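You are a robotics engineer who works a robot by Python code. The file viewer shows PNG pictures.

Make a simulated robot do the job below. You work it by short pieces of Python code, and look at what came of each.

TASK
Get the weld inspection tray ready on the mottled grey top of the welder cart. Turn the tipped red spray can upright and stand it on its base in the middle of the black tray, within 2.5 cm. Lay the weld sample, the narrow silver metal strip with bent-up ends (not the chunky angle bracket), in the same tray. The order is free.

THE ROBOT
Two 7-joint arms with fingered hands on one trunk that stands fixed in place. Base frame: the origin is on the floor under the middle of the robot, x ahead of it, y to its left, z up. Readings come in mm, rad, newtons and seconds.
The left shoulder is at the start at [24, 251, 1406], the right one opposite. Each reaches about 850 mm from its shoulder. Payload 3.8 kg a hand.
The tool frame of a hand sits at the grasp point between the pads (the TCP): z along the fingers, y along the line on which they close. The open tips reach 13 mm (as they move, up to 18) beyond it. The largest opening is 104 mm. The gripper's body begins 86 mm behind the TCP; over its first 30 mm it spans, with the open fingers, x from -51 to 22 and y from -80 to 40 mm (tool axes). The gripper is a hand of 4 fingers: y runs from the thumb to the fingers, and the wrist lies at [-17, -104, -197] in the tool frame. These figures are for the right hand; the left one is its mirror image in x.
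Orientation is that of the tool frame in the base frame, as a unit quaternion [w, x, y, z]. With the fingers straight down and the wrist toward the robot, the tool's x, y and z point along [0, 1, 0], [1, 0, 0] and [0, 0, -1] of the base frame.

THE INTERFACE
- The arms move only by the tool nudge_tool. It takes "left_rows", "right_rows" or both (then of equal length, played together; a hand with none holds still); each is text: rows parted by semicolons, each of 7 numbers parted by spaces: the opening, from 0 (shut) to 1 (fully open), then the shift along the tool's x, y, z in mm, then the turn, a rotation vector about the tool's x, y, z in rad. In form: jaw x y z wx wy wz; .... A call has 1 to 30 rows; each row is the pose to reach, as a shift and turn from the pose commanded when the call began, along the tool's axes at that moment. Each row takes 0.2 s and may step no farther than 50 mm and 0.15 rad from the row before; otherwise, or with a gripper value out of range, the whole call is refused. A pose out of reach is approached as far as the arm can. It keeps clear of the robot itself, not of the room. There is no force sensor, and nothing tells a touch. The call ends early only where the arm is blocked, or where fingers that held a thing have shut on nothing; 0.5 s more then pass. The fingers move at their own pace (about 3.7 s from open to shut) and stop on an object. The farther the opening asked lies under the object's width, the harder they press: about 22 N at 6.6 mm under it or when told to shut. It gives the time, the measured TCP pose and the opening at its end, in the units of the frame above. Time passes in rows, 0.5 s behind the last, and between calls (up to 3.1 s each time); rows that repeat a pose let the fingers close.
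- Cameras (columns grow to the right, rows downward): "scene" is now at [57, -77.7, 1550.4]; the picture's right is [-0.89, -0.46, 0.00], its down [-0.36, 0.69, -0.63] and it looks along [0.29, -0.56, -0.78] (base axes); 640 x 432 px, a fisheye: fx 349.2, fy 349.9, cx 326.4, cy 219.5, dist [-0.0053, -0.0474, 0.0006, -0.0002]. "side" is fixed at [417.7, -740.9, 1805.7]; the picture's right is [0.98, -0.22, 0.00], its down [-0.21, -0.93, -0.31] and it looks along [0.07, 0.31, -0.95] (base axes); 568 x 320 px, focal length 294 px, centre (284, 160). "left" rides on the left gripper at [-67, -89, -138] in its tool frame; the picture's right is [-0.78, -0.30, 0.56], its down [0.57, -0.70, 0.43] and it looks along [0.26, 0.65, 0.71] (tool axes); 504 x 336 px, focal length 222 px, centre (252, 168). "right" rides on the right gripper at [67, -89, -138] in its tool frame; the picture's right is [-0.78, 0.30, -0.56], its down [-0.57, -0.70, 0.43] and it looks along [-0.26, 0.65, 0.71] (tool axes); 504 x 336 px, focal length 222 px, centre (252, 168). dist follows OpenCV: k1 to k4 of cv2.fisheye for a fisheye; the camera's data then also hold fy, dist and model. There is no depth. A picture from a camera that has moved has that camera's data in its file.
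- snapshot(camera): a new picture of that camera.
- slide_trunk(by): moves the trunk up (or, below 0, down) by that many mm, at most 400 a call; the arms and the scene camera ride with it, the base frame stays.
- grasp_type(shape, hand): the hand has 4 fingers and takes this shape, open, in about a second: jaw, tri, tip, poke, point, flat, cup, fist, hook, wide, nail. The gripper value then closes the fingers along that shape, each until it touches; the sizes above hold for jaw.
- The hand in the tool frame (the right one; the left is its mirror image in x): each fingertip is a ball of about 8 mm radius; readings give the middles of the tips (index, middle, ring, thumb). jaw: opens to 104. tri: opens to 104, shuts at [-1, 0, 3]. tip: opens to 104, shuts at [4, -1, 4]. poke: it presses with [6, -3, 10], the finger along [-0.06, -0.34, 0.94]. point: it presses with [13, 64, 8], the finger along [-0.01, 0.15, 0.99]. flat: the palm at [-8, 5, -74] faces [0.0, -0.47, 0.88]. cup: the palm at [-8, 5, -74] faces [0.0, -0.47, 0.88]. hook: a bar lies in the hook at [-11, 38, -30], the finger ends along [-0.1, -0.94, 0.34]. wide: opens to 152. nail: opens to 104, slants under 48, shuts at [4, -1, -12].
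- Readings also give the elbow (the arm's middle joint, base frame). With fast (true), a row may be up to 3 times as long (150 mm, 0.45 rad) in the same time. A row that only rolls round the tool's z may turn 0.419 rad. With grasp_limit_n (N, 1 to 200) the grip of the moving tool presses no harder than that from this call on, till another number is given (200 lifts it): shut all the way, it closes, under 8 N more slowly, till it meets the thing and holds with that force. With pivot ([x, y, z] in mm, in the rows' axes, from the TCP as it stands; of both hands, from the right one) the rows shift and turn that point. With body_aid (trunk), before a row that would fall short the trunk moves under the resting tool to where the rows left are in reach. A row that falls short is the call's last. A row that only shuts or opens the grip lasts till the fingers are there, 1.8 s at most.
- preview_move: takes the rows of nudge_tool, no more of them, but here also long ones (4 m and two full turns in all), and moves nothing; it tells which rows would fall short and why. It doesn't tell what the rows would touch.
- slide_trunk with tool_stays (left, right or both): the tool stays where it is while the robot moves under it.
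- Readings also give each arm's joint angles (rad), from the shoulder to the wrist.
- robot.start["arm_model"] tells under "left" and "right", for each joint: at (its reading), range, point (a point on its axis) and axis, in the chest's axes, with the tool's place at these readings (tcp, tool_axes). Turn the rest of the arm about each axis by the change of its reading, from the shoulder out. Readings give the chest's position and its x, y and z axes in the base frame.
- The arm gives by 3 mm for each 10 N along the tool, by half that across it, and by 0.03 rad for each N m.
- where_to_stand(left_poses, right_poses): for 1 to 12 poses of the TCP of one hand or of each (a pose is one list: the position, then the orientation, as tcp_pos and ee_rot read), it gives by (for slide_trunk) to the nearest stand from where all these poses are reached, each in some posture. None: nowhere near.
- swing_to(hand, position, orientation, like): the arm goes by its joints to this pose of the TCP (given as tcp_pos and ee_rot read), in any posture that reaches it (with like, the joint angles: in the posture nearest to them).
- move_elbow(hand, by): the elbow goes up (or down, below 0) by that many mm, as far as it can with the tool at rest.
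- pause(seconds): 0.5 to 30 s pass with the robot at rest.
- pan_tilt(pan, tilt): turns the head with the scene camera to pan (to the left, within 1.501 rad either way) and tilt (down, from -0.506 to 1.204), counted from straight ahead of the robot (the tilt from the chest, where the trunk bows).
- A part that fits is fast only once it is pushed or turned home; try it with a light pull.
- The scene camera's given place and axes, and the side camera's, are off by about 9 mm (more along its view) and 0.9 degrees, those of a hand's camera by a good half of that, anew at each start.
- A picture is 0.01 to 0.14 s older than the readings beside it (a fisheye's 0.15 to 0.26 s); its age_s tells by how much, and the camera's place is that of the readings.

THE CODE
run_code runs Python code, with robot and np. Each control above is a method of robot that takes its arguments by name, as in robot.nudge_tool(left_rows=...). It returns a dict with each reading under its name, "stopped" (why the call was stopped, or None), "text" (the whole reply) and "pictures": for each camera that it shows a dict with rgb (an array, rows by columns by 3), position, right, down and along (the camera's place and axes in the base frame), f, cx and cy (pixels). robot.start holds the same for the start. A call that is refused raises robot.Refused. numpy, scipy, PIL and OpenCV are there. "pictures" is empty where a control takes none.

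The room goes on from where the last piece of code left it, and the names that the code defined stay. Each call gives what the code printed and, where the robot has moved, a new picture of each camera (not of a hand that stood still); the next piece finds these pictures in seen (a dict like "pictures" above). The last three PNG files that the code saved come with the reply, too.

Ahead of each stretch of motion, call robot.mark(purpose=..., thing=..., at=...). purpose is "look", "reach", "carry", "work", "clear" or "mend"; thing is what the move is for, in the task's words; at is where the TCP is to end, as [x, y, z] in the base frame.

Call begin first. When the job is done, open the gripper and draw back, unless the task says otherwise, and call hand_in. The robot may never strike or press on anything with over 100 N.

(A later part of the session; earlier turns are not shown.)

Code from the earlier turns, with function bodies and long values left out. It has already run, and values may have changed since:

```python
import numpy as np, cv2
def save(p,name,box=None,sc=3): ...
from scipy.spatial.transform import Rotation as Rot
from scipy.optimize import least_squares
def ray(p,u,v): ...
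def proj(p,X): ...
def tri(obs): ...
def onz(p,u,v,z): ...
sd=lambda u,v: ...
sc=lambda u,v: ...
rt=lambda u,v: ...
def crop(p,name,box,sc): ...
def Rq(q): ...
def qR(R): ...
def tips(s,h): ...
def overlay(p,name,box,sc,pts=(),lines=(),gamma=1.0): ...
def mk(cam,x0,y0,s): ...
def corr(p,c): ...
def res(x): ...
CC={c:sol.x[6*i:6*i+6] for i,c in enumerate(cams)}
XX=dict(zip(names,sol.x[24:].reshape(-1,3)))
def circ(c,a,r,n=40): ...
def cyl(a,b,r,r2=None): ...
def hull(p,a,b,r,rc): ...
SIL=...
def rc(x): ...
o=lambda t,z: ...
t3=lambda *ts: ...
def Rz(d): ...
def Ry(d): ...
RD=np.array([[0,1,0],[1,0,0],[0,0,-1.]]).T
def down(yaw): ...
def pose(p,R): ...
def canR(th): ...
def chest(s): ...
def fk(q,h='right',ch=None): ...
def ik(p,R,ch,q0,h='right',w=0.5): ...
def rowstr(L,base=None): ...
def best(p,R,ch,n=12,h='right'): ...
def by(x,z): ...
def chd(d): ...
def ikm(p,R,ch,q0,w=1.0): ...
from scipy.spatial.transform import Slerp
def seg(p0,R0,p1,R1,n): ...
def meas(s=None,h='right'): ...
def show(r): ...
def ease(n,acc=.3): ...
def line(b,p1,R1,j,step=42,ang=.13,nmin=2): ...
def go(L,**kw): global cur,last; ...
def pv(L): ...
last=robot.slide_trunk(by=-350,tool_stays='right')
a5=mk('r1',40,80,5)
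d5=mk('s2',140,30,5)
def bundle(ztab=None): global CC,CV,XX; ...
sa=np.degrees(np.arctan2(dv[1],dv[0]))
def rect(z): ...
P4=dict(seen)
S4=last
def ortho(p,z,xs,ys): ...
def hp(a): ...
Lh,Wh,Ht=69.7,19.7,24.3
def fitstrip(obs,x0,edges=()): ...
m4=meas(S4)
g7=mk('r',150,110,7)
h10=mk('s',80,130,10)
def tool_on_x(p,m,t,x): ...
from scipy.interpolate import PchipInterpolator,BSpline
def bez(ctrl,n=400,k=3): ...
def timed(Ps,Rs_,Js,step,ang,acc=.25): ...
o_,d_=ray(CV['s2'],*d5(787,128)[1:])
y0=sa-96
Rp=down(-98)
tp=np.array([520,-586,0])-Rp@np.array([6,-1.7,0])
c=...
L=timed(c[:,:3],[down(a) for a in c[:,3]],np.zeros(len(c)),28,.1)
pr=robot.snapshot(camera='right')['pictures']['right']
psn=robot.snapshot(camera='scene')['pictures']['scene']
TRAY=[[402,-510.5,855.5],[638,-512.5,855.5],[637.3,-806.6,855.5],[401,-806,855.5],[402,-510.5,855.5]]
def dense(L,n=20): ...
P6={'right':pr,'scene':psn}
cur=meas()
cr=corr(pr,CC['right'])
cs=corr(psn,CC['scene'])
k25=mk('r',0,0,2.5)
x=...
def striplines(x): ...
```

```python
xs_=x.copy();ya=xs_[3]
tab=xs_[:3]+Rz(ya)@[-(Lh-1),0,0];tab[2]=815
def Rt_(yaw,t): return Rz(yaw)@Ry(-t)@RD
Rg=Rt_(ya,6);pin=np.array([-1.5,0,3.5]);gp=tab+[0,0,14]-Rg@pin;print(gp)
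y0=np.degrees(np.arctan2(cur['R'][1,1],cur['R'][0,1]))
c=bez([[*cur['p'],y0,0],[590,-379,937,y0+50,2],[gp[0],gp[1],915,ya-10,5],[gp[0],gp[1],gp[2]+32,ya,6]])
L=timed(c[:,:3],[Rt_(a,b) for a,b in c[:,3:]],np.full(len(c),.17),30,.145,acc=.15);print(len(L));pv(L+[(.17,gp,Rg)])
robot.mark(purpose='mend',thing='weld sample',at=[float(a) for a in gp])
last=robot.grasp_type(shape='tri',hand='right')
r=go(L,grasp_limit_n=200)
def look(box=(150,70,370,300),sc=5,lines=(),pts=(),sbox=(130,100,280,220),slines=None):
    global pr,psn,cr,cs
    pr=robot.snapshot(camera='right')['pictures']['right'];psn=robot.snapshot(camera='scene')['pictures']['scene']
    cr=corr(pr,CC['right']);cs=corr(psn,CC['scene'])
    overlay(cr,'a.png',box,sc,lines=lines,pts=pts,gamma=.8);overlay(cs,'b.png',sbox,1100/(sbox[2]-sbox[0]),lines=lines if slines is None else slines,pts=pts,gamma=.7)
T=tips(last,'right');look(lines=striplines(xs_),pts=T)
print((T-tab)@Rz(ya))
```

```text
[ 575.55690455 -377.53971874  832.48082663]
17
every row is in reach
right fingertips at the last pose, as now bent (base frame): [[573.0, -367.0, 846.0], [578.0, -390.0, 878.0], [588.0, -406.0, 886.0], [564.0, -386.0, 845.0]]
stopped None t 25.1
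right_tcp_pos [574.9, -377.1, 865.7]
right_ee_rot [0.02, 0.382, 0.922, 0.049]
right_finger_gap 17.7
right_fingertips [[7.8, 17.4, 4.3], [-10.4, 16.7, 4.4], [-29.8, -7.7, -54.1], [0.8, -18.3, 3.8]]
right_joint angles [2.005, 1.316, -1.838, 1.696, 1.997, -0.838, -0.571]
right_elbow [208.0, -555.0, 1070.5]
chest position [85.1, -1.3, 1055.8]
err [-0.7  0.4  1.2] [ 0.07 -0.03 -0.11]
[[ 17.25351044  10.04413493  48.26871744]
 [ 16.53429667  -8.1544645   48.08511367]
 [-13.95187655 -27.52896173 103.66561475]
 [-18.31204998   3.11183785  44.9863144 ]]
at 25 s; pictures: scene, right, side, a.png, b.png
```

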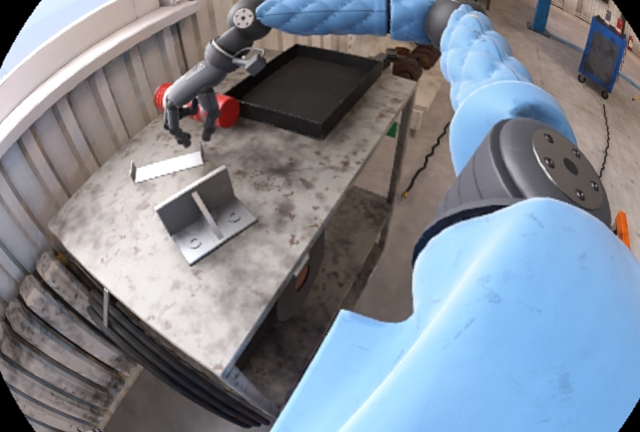

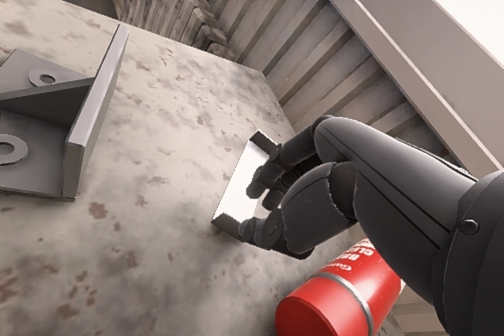

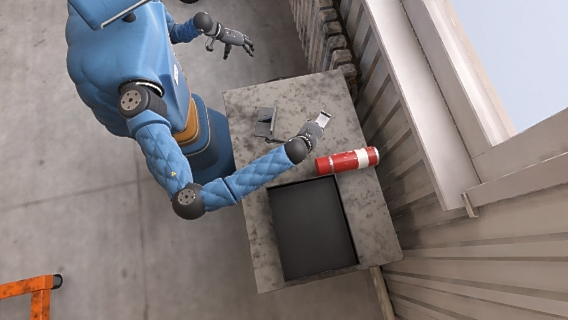

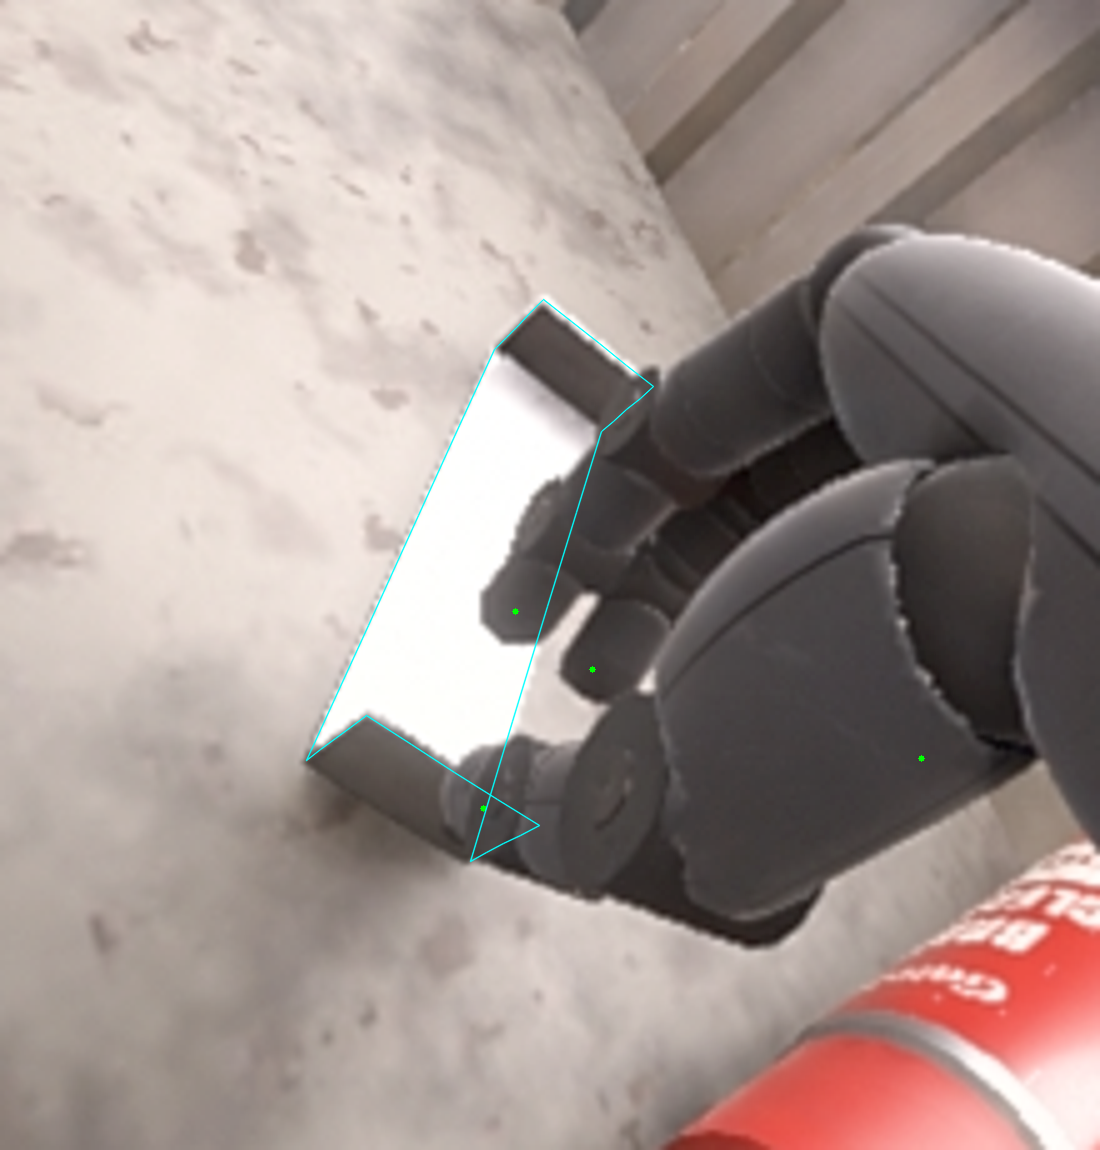

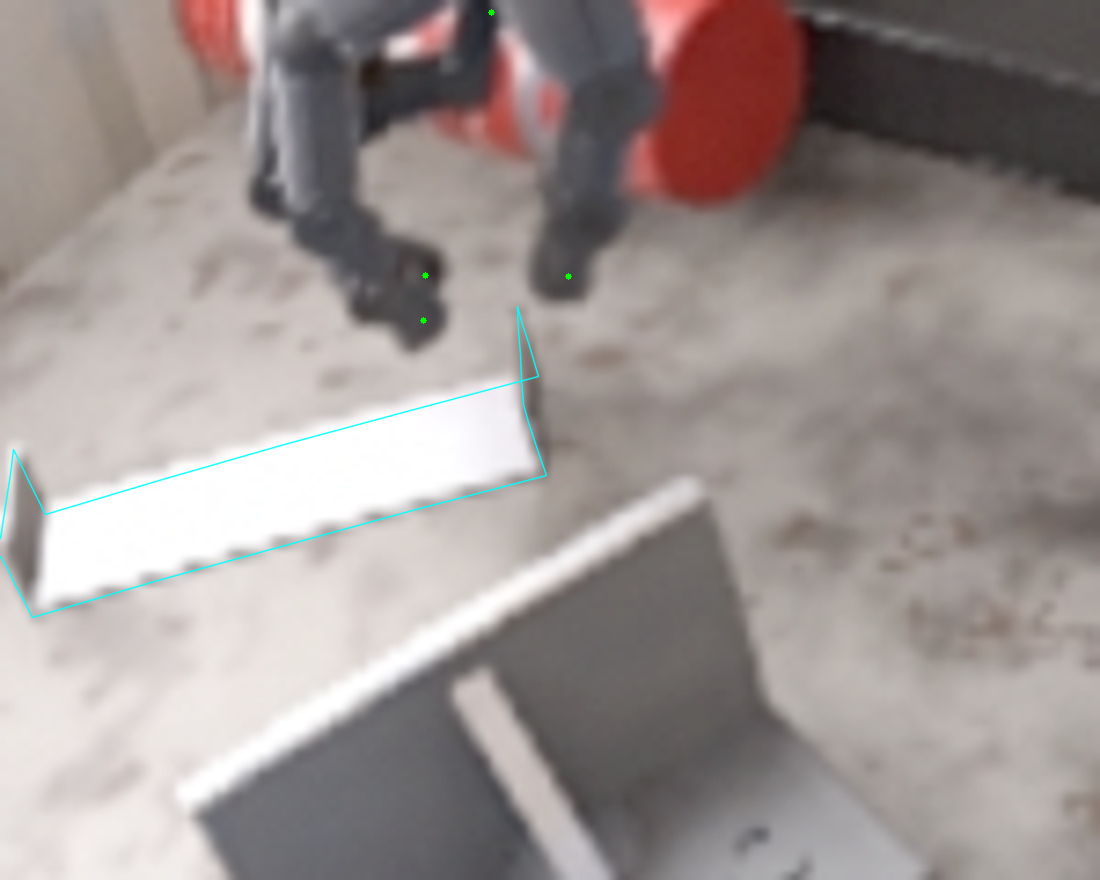

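```python
p=cur['p'].copy();R=cur['R'];sh=Rz(ya)@[0.5,-1,0]
L=[(.17,p+sh+[0,0,-z],R) for z in (7,17,26,31,33)];L.append((0,L[-1][1],R))
r=go(L)
T=tips(last,'right');look(lines=striplines(xs_));print((T-tab)@Rz(ya))
```

```text
stopped None t 28.1
right_tcp_pos [576.5, -376.3, 832.7]
right_ee_rot [0.02, 0.382, 0.922, 0.049]
right_finger_gap 0.1
right_fingertips [[7.2, 5.1, 3.9], [-11.1, 5.2, 2.6], [-29.8, -6.9, -60.0], [0.5, -7.5, 2.4]]
right_joint angles [2.004, 1.306, -1.932, 1.688, 2.026, -0.747, -0.627]
right_elbow [213.8, -554.2, 1064.7]
chest position [84.7, -1.5, 1055.0]
err [-0.1  1.6  1.2] [ 0.07 -0.03 -0.11]
[[  6.67518966   8.89879645  14.36526783]
 [  6.60323441  -9.40182431  15.65836581]
 [-12.08427676 -28.10117233  76.61713311]
 [ -6.02517668   2.22222621  14.52052444]]
at 28 s; pictures: scene, right, side, a.png, b.png
```

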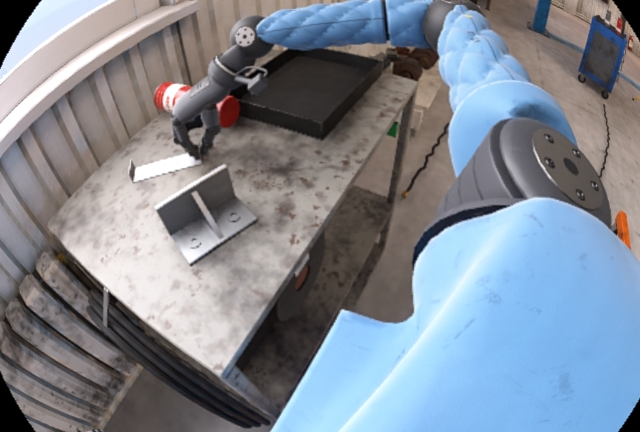

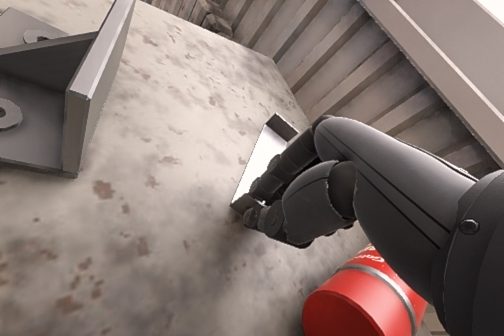

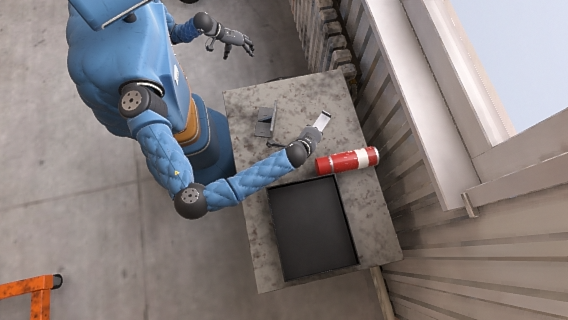

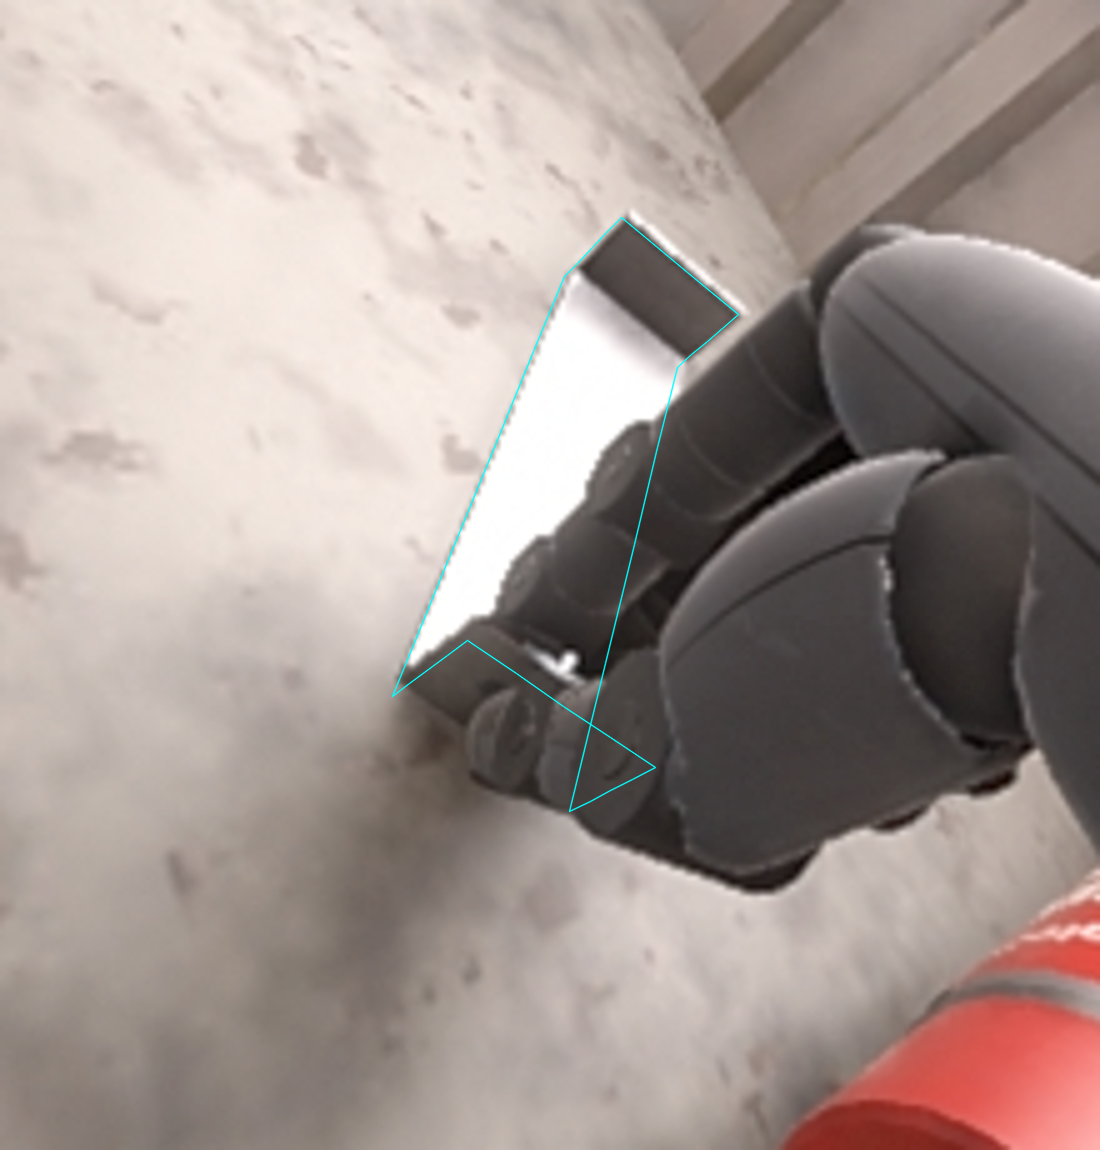

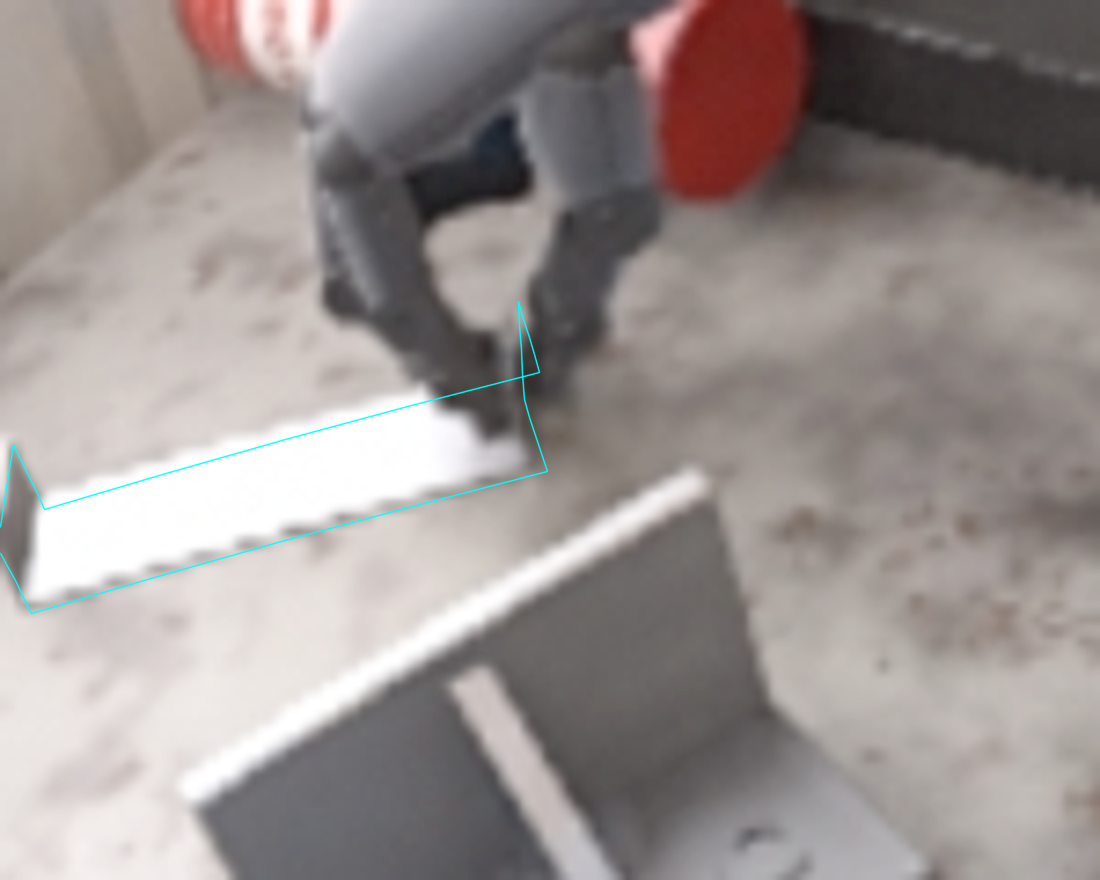

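```python
robot.mark(purpose='carry',thing='weld sample',at=[470,-560,838])
p=cur['p'].copy();R=cur['R']
r=go([(0,p+[0,0,z],R) for z in (4,12,24,37,48,54)])
look(sbox=(110,70,260,200))
```

```text
stopped None t 29.7
right_tcp_pos [576.3, -377.5, 887.1]
right_ee_rot [0.02, 0.382, 0.922, 0.048]
right_finger_gap 0.1
right_fingertips [[7.2, 5.1, 3.9], [-11.1, 5.2, 2.6], [-30.8, -5.4, -63.7], [0.5, -7.5, 2.4]]
right_joint angles [2.084, 1.311, -1.861, 1.689, 2.009, -0.885, -0.552]
right_elbow [208.5, -555.8, 1075.7]
chest position [84.7, -1.5, 1055.0]
err [-0.3  0.4  1.6] [-0.03  0.02 -0.11]
at 30 s; pictures: scene, right, side, a.png, b.png
```

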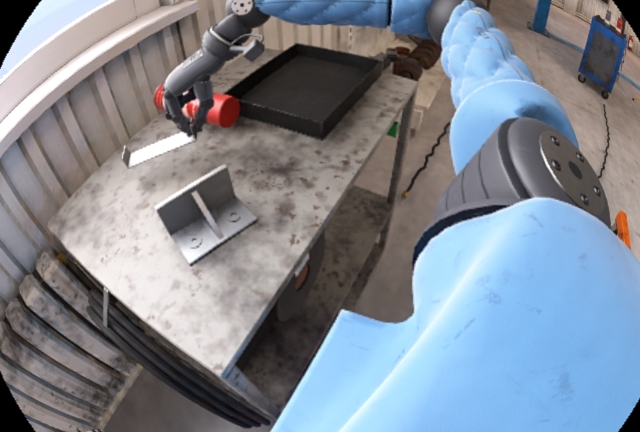

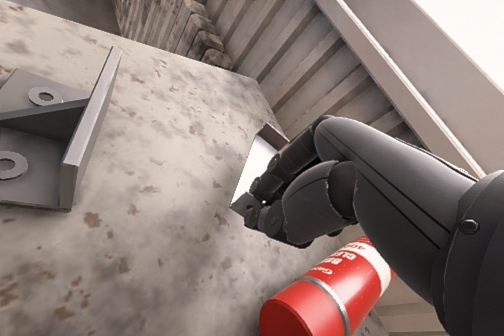

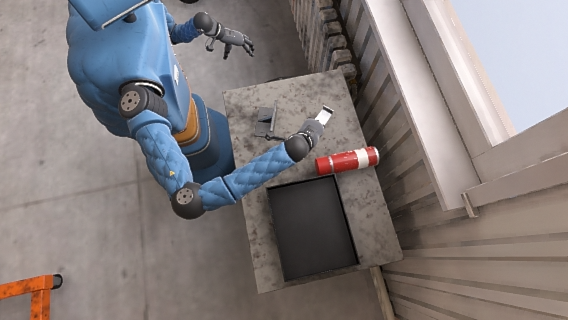

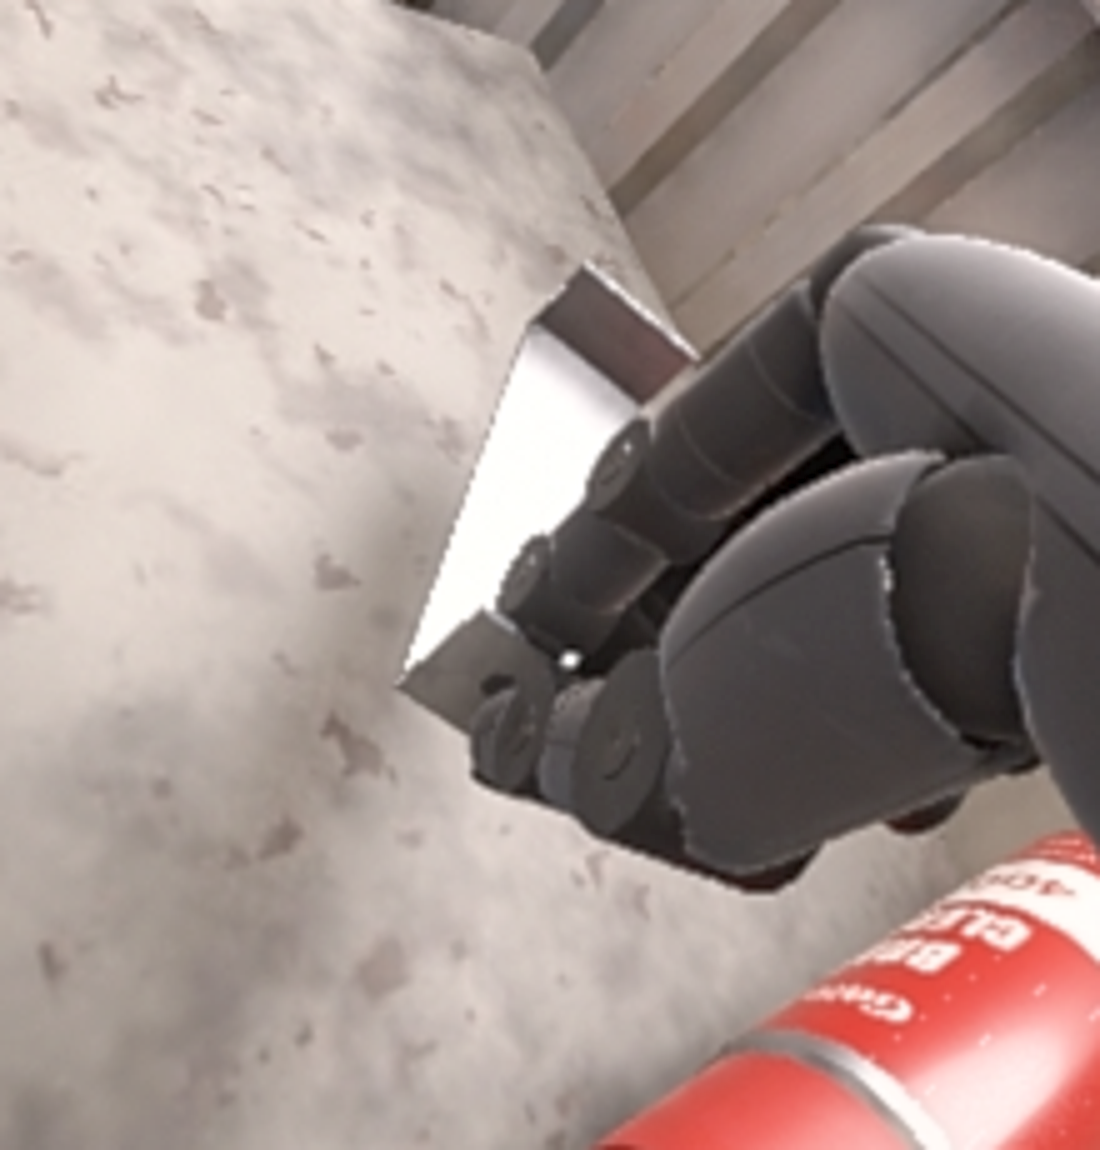

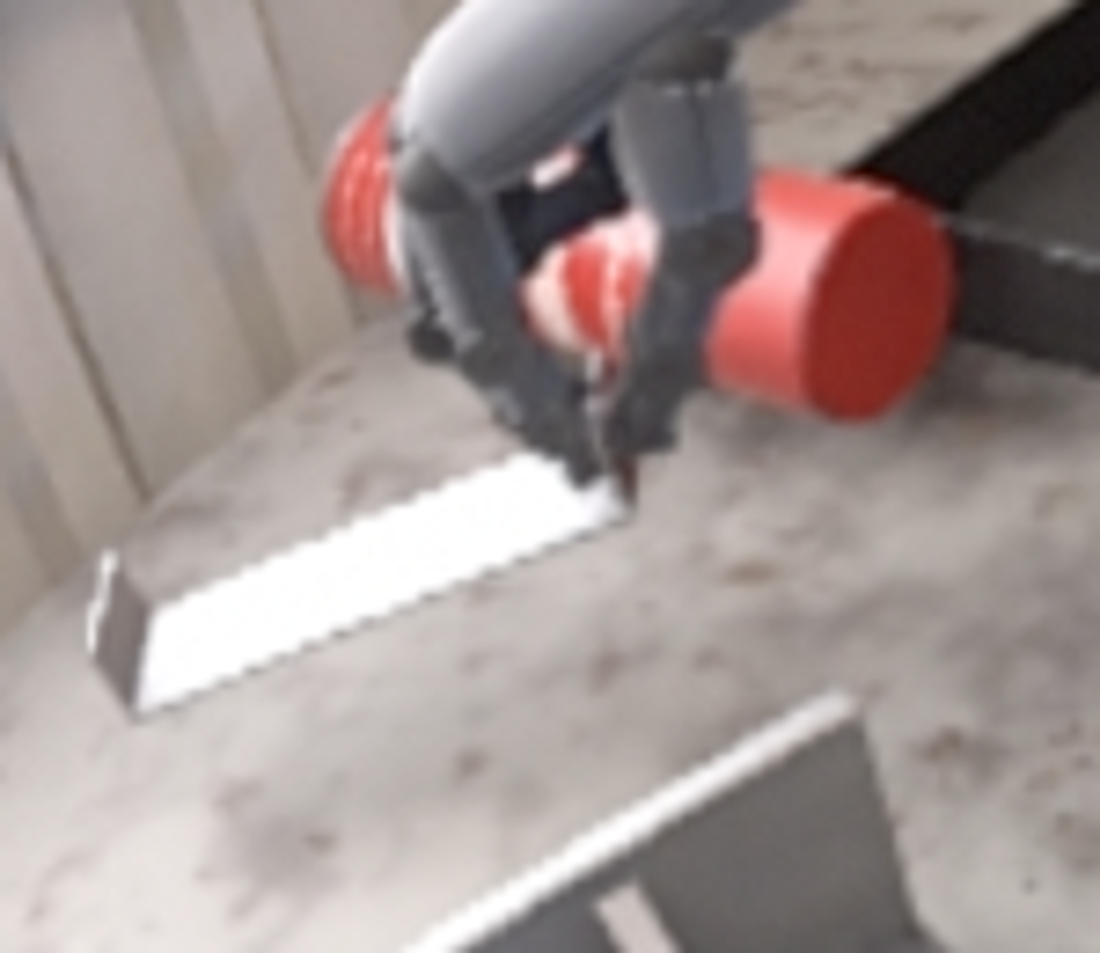

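```python
Rp=Rt_(0,8);tp=np.array([474,-562,835])-Rp@pin;print(tp)
c=bez([[*cur['p'],ya,6],[565,-392,950,ya-4,6.5],[515,-480,968,18,7.5],[tp[0]+2,tp[1]+3,965,0,8],[tp[0],tp[1],920,0,8],[tp[0],tp[1],862,0,8]])
L=timed(c[:,:3],[Rt_(a,b) for a,b in c[:,3:]],np.zeros(len(c)),32,.1)
for j,p,R in L: print(p.round(),(p+R@[-1.5,132,52]).round())
pv(L+[(0,tp,Rp)])
robot.mark(purpose='carry',thing='weld sample',at=[float(a) for a in tp])
r=go(L)
look(box=(120,60,380,300),sc=4.5,sbox=(200,20,360,150))
```

```text
[ 473.51289415 -560.5         838.46593824]
[ 575. -380.  894.] [ 674. -285.  856.]
[ 571. -386.  910.] [ 672. -294.  873.]
[ 562. -399.  932.] [ 669. -313.  895.]
[ 550. -420.  949.] [ 664. -344.  913.]
[ 538. -441.  958.] [ 659. -377.  922.]
[ 525. -463.  962.] [ 653. -411.  927.]
[ 513. -485.  964.] [ 645. -445.  930.]
[ 501. -507.  965.] [ 636. -481.  931.]
[ 489. -531.  962.] [ 626. -517.  928.]
[ 478. -552.  945.] [ 616. -550.  912.]
[ 474. -559.  916.] [ 612. -560.  882.]
[ 474. -560.  889.] [ 612. -562.  856.]
[ 474. -560.  871.] [ 611. -562.  838.]
[ 474. -560.  862.] [ 611. -562.  829.]
every row is in reach
right fingertips at the last pose, as now bent (base frame): [[479.0, -552.0, 836.0], [479.0, -570.0, 837.0], [460.0, -590.0, 902.0], [467.0, -560.0, 836.0]]
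stopped None t 33.1
right_tcp_pos [474.1, -559.4, 862.9]
right_ee_rot [0.05, 0.706, 0.705, 0.05]
right_finger_gap 0.1
right_fingertips [[6.8, 5.8, 4.3], [-11.1, 5.2, 2.6], [-30.8, -5.4, -63.7], [0.5, -7.5, 2.4]]
right_joint angles [2.272, 1.876, -1.95, 1.929, 1.401, -0.911, 0.093]
right_elbow [43.7, -564.6, 1010.4]
chest position [83.5, -1.4, 1056.5]
err [0.6 1.1 0.9] [ 0.01 -0.11 -0.08]
at 33 s; pictures: scene, right, side, a.png, b.png
```

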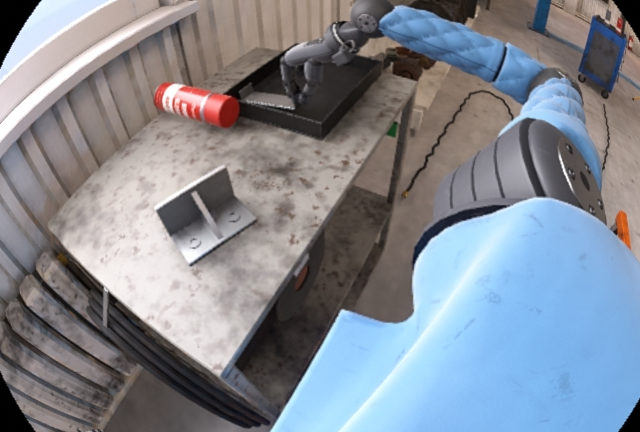

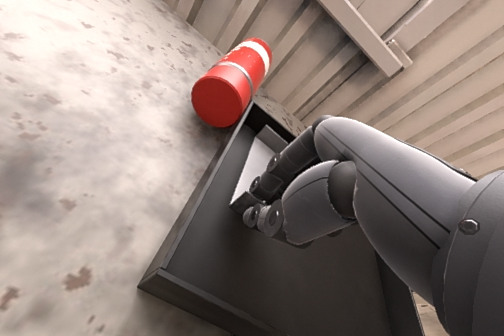

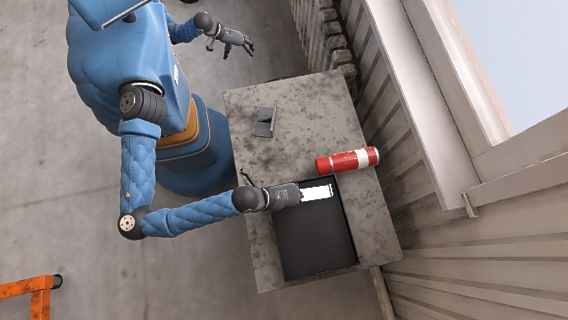

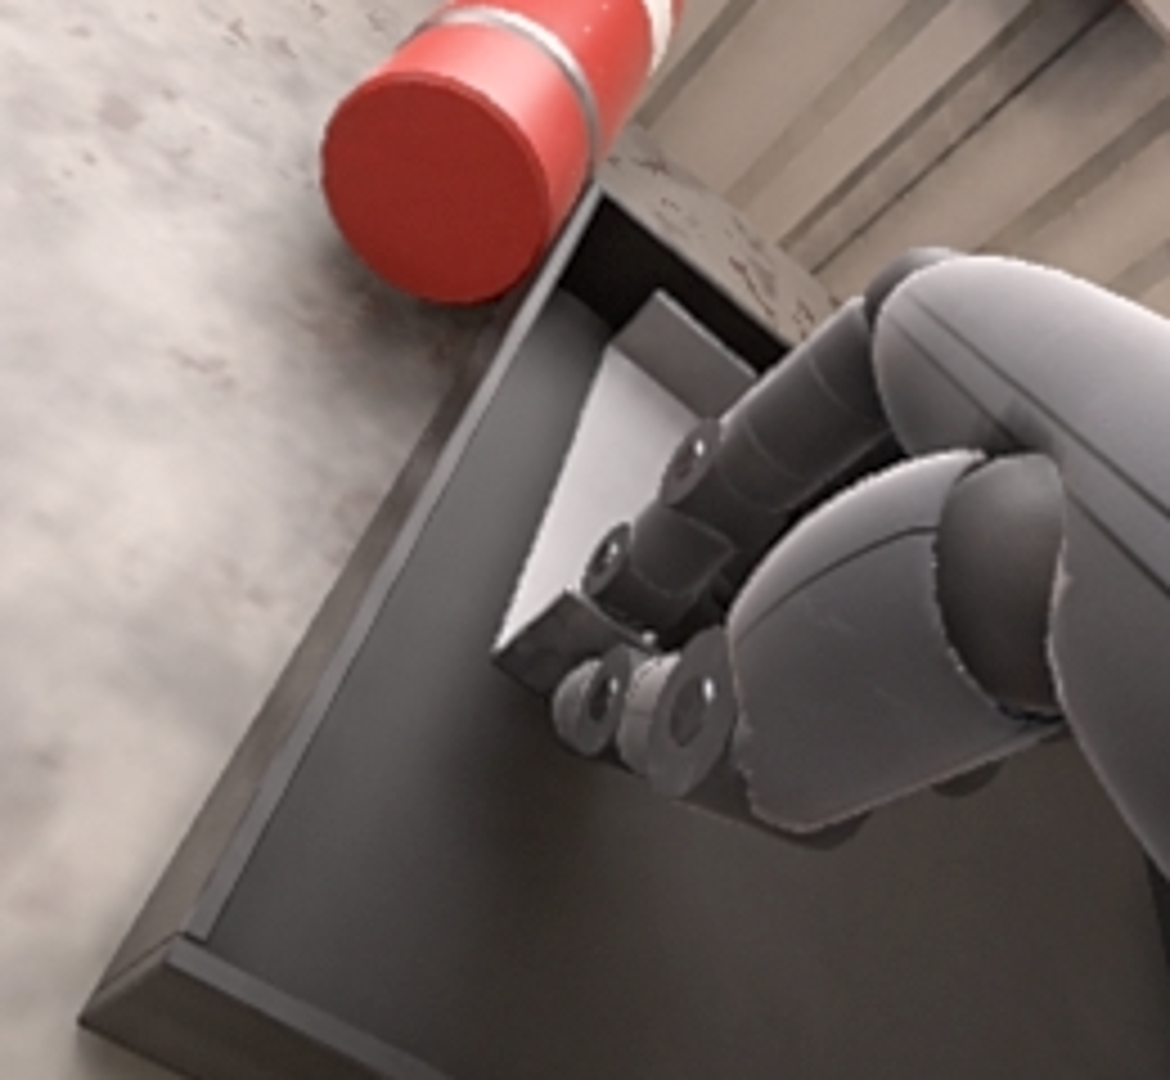

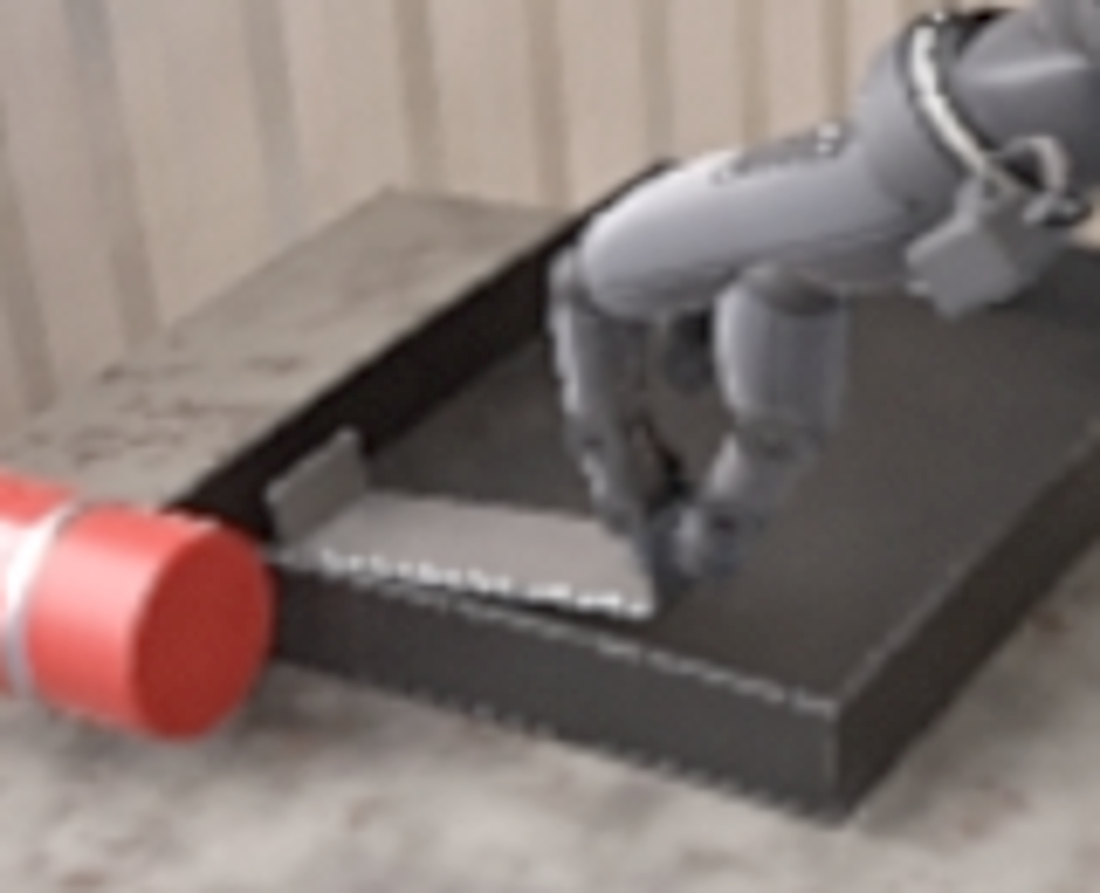

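```python
P8={'right':pr,'scene':psn}
p=cur['p'].copy();R=cur['R']
r=go([(0,np.r_[p[:2],z],R) for z in (856,848,842,838.5,837)])
if not r['stopped']:
    robot.mark(purpose='clear',thing='weld sample',at=[float(p[0]),float(p[1]),900])
    r=go([(.18,cur['p'],R)])
look(box=(120,60,380,300),sc=4.5,sbox=(200,20,360,150))
```

```text
stopped None t 34.4
right_tcp_pos [473.5, -560.2, 837.2]
right_ee_rot [0.05, 0.706, 0.705, 0.05]
right_finger_gap 0.1
right_fingertips [[7.0, 4.6, 4.0], [-11.1, 5.2, 2.6], [-30.8, -5.4, -63.7], [0.5, -7.5, 2.4]]
right_joint angles [2.238, 1.88, -2.0, 1.922, 1.381, -0.829, 0.094]
right_elbow [40.3, -567.2, 1008.9]
chest position [83.3, -1.4, 1056.6]
err [-0.   0.3  0.2] [ 0.01 -0.11 -0.08]
stopped None t 35.7
right_tcp_pos [473.6, -560.1, 837.4]
right_ee_rot [0.05, 0.706, 0.705, 0.05]
right_finger_gap 19.2
right_fingertips [[8.1, 17.5, 4.0], [-11.0, 17.3, 4.4], [-30.6, -7.3, -55.1], [0.0, -18.1, 3.3]]
right_joint angles [2.238, 1.88, -1.998, 1.922, 1.381, -0.831, 0.094]
right_elbow [40.3, -567.2, 1008.9]
chest position [83.3, -1.4, 1056.6]
err [0.1 0.4 0.4] [ 0.01 -0.11 -0.08]
at 36 s; pictures: scene, right, side, a.png, b.png
```

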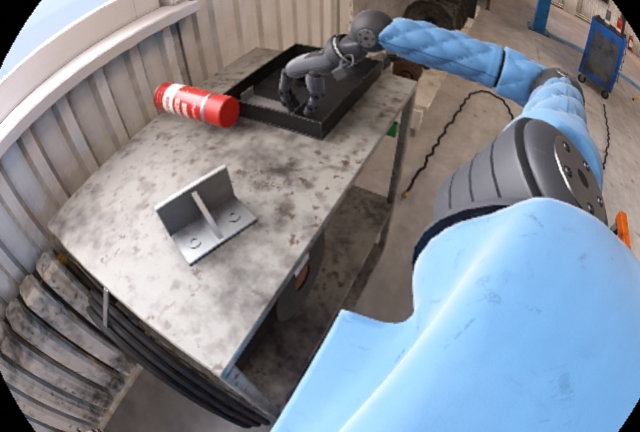

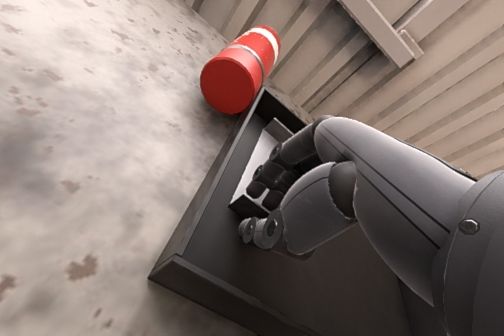

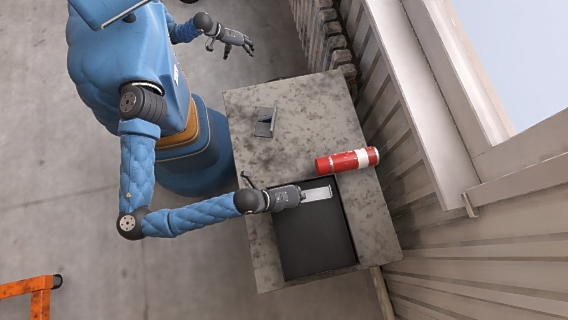

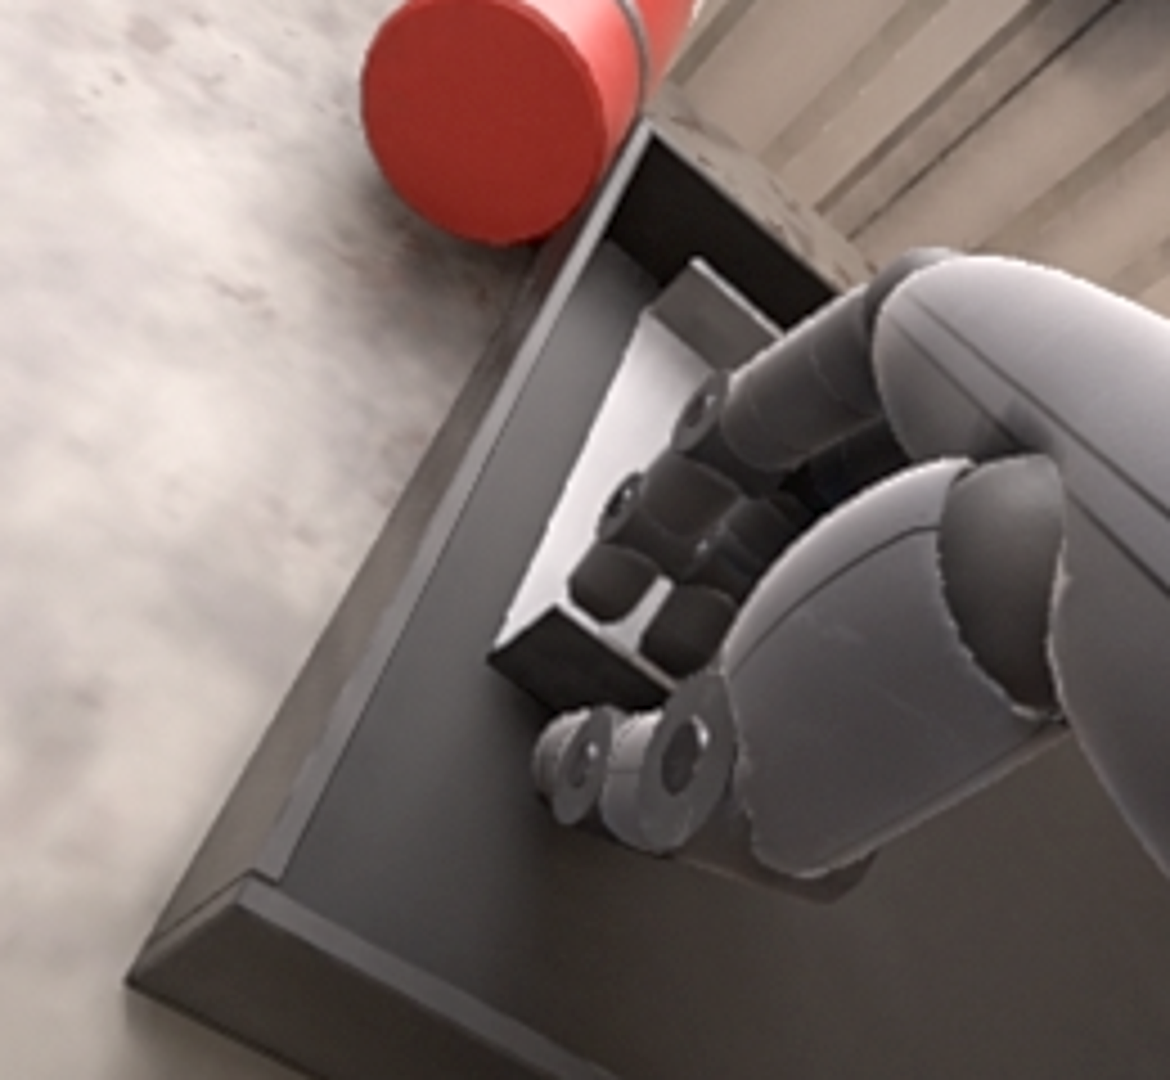

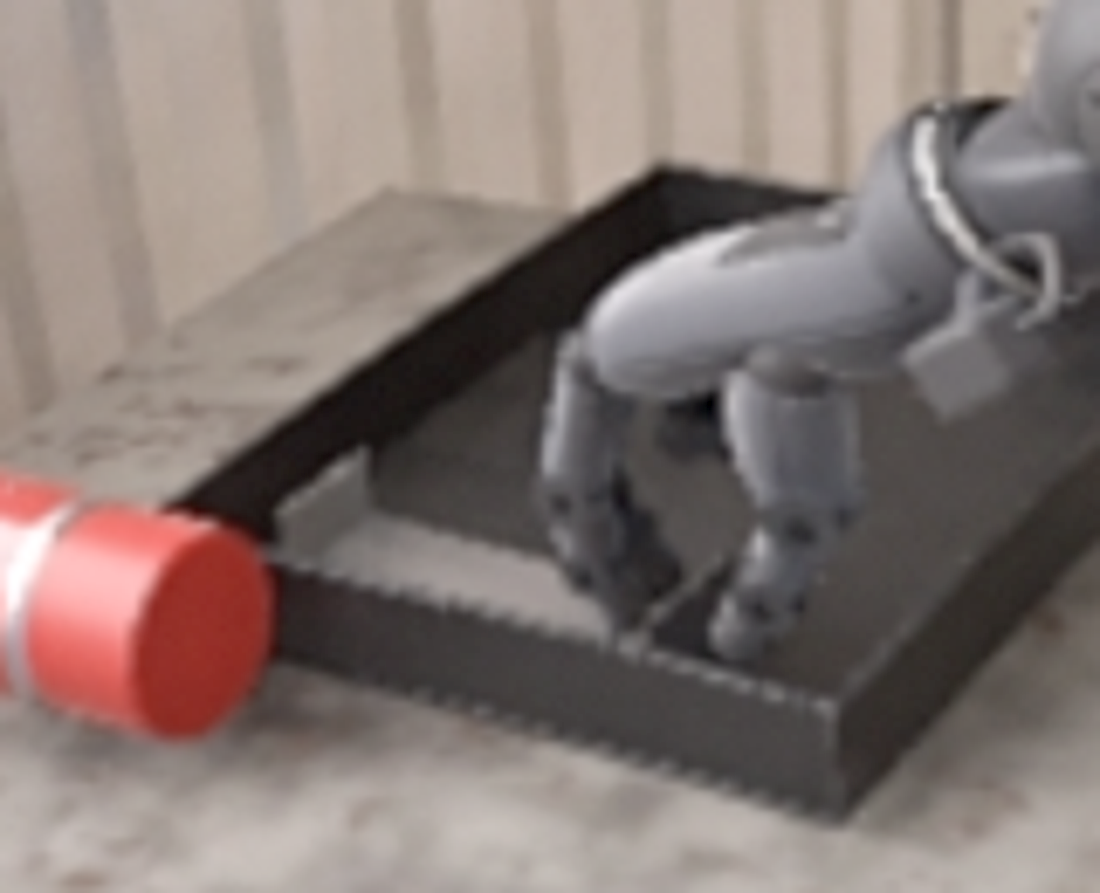

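```python
P9={'right':pr,'scene':psn}
m45=mk('r',120,60,4.5)
xt=fitstrip([('FL',cr,m45(697,259),1),('FLi',cr,m45(649,308),1),('NL',cr,m45(553,603),1),('NLo',cr,m45(485,659),1)],[543,-562,820,0,0,0])
print('tray NL top outer',onz(cr,*m45(238,905)[1:],855),'NL bottom',onz(cr,*m45(124,982)[1:],815),'FL top outer',onz(cr,*m45(648,113)[1:],855))
CV['r6']=corr(P6['right'],CC['right']);CV['r8']=corr(P8['right'],CC['right'])
k6=mk('r6',0,0,2.5);k8=mk('r8',120,60,4.5)
SIL2=SIL+[a5(893,145),a5(935,95),a5(985,79),a5(1030,97),a5(1085,240),a5(930,320),a5(1025,628),a5(1100,626),a5(1184,577),
  k6(331,215),k6(352,168),k6(398,143),k6(425,150),k6(520,250),k6(600,338),k6(608,501),k6(480,385),k6(380,282),
  k8(321,160),k8(360,255),k8(455,305),k8(365,82),k8(625,120)]
def rc(x):
    a,b,r,r2=x[:3],x[3:6],x[6],x[7]
    H={c:hull(CV[c],a,b,r,r2) for c in set(t[0] for t in SIL2)}
    return [cv2.pointPolygonTest(H[c],(float(u),float(v)),True) for c,u,v in SIL2]
s2=least_squares(rc,[586,-477,849,793,-477,849,33,31],diff_step=1e-3,loss='soft_l1')
print(s2.x.round(1),np.round(s2.fun,1),np.linalg.norm(s2.x[:3]-s2.x[3:6]))
ch=chest(last);qn=np.array(last['right_joint angles'])
def Rx(d): return Rot.from_euler('x',d,degrees=True).as_matrix()
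ga=np.array([-5,0,-4.])
for th in (15,20,25,30):
  for ro in (0,-8):
    Rc=Rx(ro)@canR(th);pc=np.array([692,-478,848])-Rc@ga;q=qn
    for pp,RR in seg(cur['p']+[0,0,80],cur['R'],pc,Rc,8): q,e=ik(pp,RR,ch,q)
    print(th,ro,q.round(2),round(e,1),robot.preview_move(right_rows=rowstr([(1,cur['p']+[0,0,90],cur['R']),(1,pc+[-30,0,85],Rc),(1,pc,Rc),(1,pc+[-10,0,60],Rc)]))['text'].split('\n')[0])
```

```text
[ 545.8 -564.   820.6   -2.4   -1.2   -0.8] [ 0.1 -0.3 -0.1  0.3 -0.   0.1  0.  -0.1]
tray NL top outer [ 401.6 -512.5  855. ] NL bottom [ 401.5 -512.   815. ] FL top outer [ 648.  -513.4  855. ]
[ 586.  -477.9  847.6  794.  -478.5  847.9   32.9   29.7] [-0.  -0.3  0.8 -0.9 -0.3 -0.4 -0.4 -0.2  0.2  0.8 -0.4  0.1 -0.1 -0.  -0.4 -0.4 -0.2 -0.4  0.3  0.2  0.3  0.2 -0.5 -0.4  0.4  0.5 -0.5  0.3 -0.5  0.4  0.1
  0.3  1.   0.2  0.5 -0.1  0.9  0.2 -0.7 -0.1  0.3  0.5 -0.2  1.   0.1 -1.1  0.1 -0.   0.1  1.6 -1.3 -0.5 -0.4 -0.2  1.   0.1 -1.  -0.   0.1  0.6 -0.7  0.1
 -0.1] 208.08966220211406
15 0 [ 1.78  0.63 -1.73  0.19  2.42 -1.58 -2.11] 18.2 right hand would fall short: row 3, 4 (row 3: the arm is stretched; short by 70.0 mm and 0.0 rad; the last pose is in reach with the trunk moved by -50.0 mm; with body_aid the robot looks for a place from which the rows are in reach)
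15 -8 [ 1.81  0.6  -1.79  0.19  2.34 -1.54 -2.1 ] 7.0 right hand would fall short: row 3 (row 3: the arm is stretched; short by 12.0 mm and 0.0 rad; another posture of the arm reaches the last pose; with body_aid the robot looks for a place from which the rows are in reach)
20 0 [ 1.77  0.65 -1.77  0.19  2.49 -1.54 -2.18] 7.1 right hand would fall short: row 3 (row 3: the arm is stretched; short by 12.0 mm and 0.0 rad; another posture of the arm reaches the last pose; with body_aid the robot looks for a place from which the rows are in reach)
20 -8 [ 1.84  0.73 -1.82  0.45  2.38 -1.4  -2.07] 0.0 every row is in reach
25 0 [ 1.8   0.77 -1.81  0.43  2.55 -1.39 -2.18] 0.0 every row is in reach
25 -8 [ 1.86  0.85 -1.83  0.68  2.38 -1.25 -2.06] 0.0 every row is in reach
30 0 [ 1.81  0.89 -1.81  0.66  2.56 -1.24 -2.19] 0.0 every row is in reach
30 -8 [ 1.87  0.93 -1.83  0.82  2.38 -1.14 -2.09] 0.0 every row is in reach
at 36 s; pictures: scene, side
```

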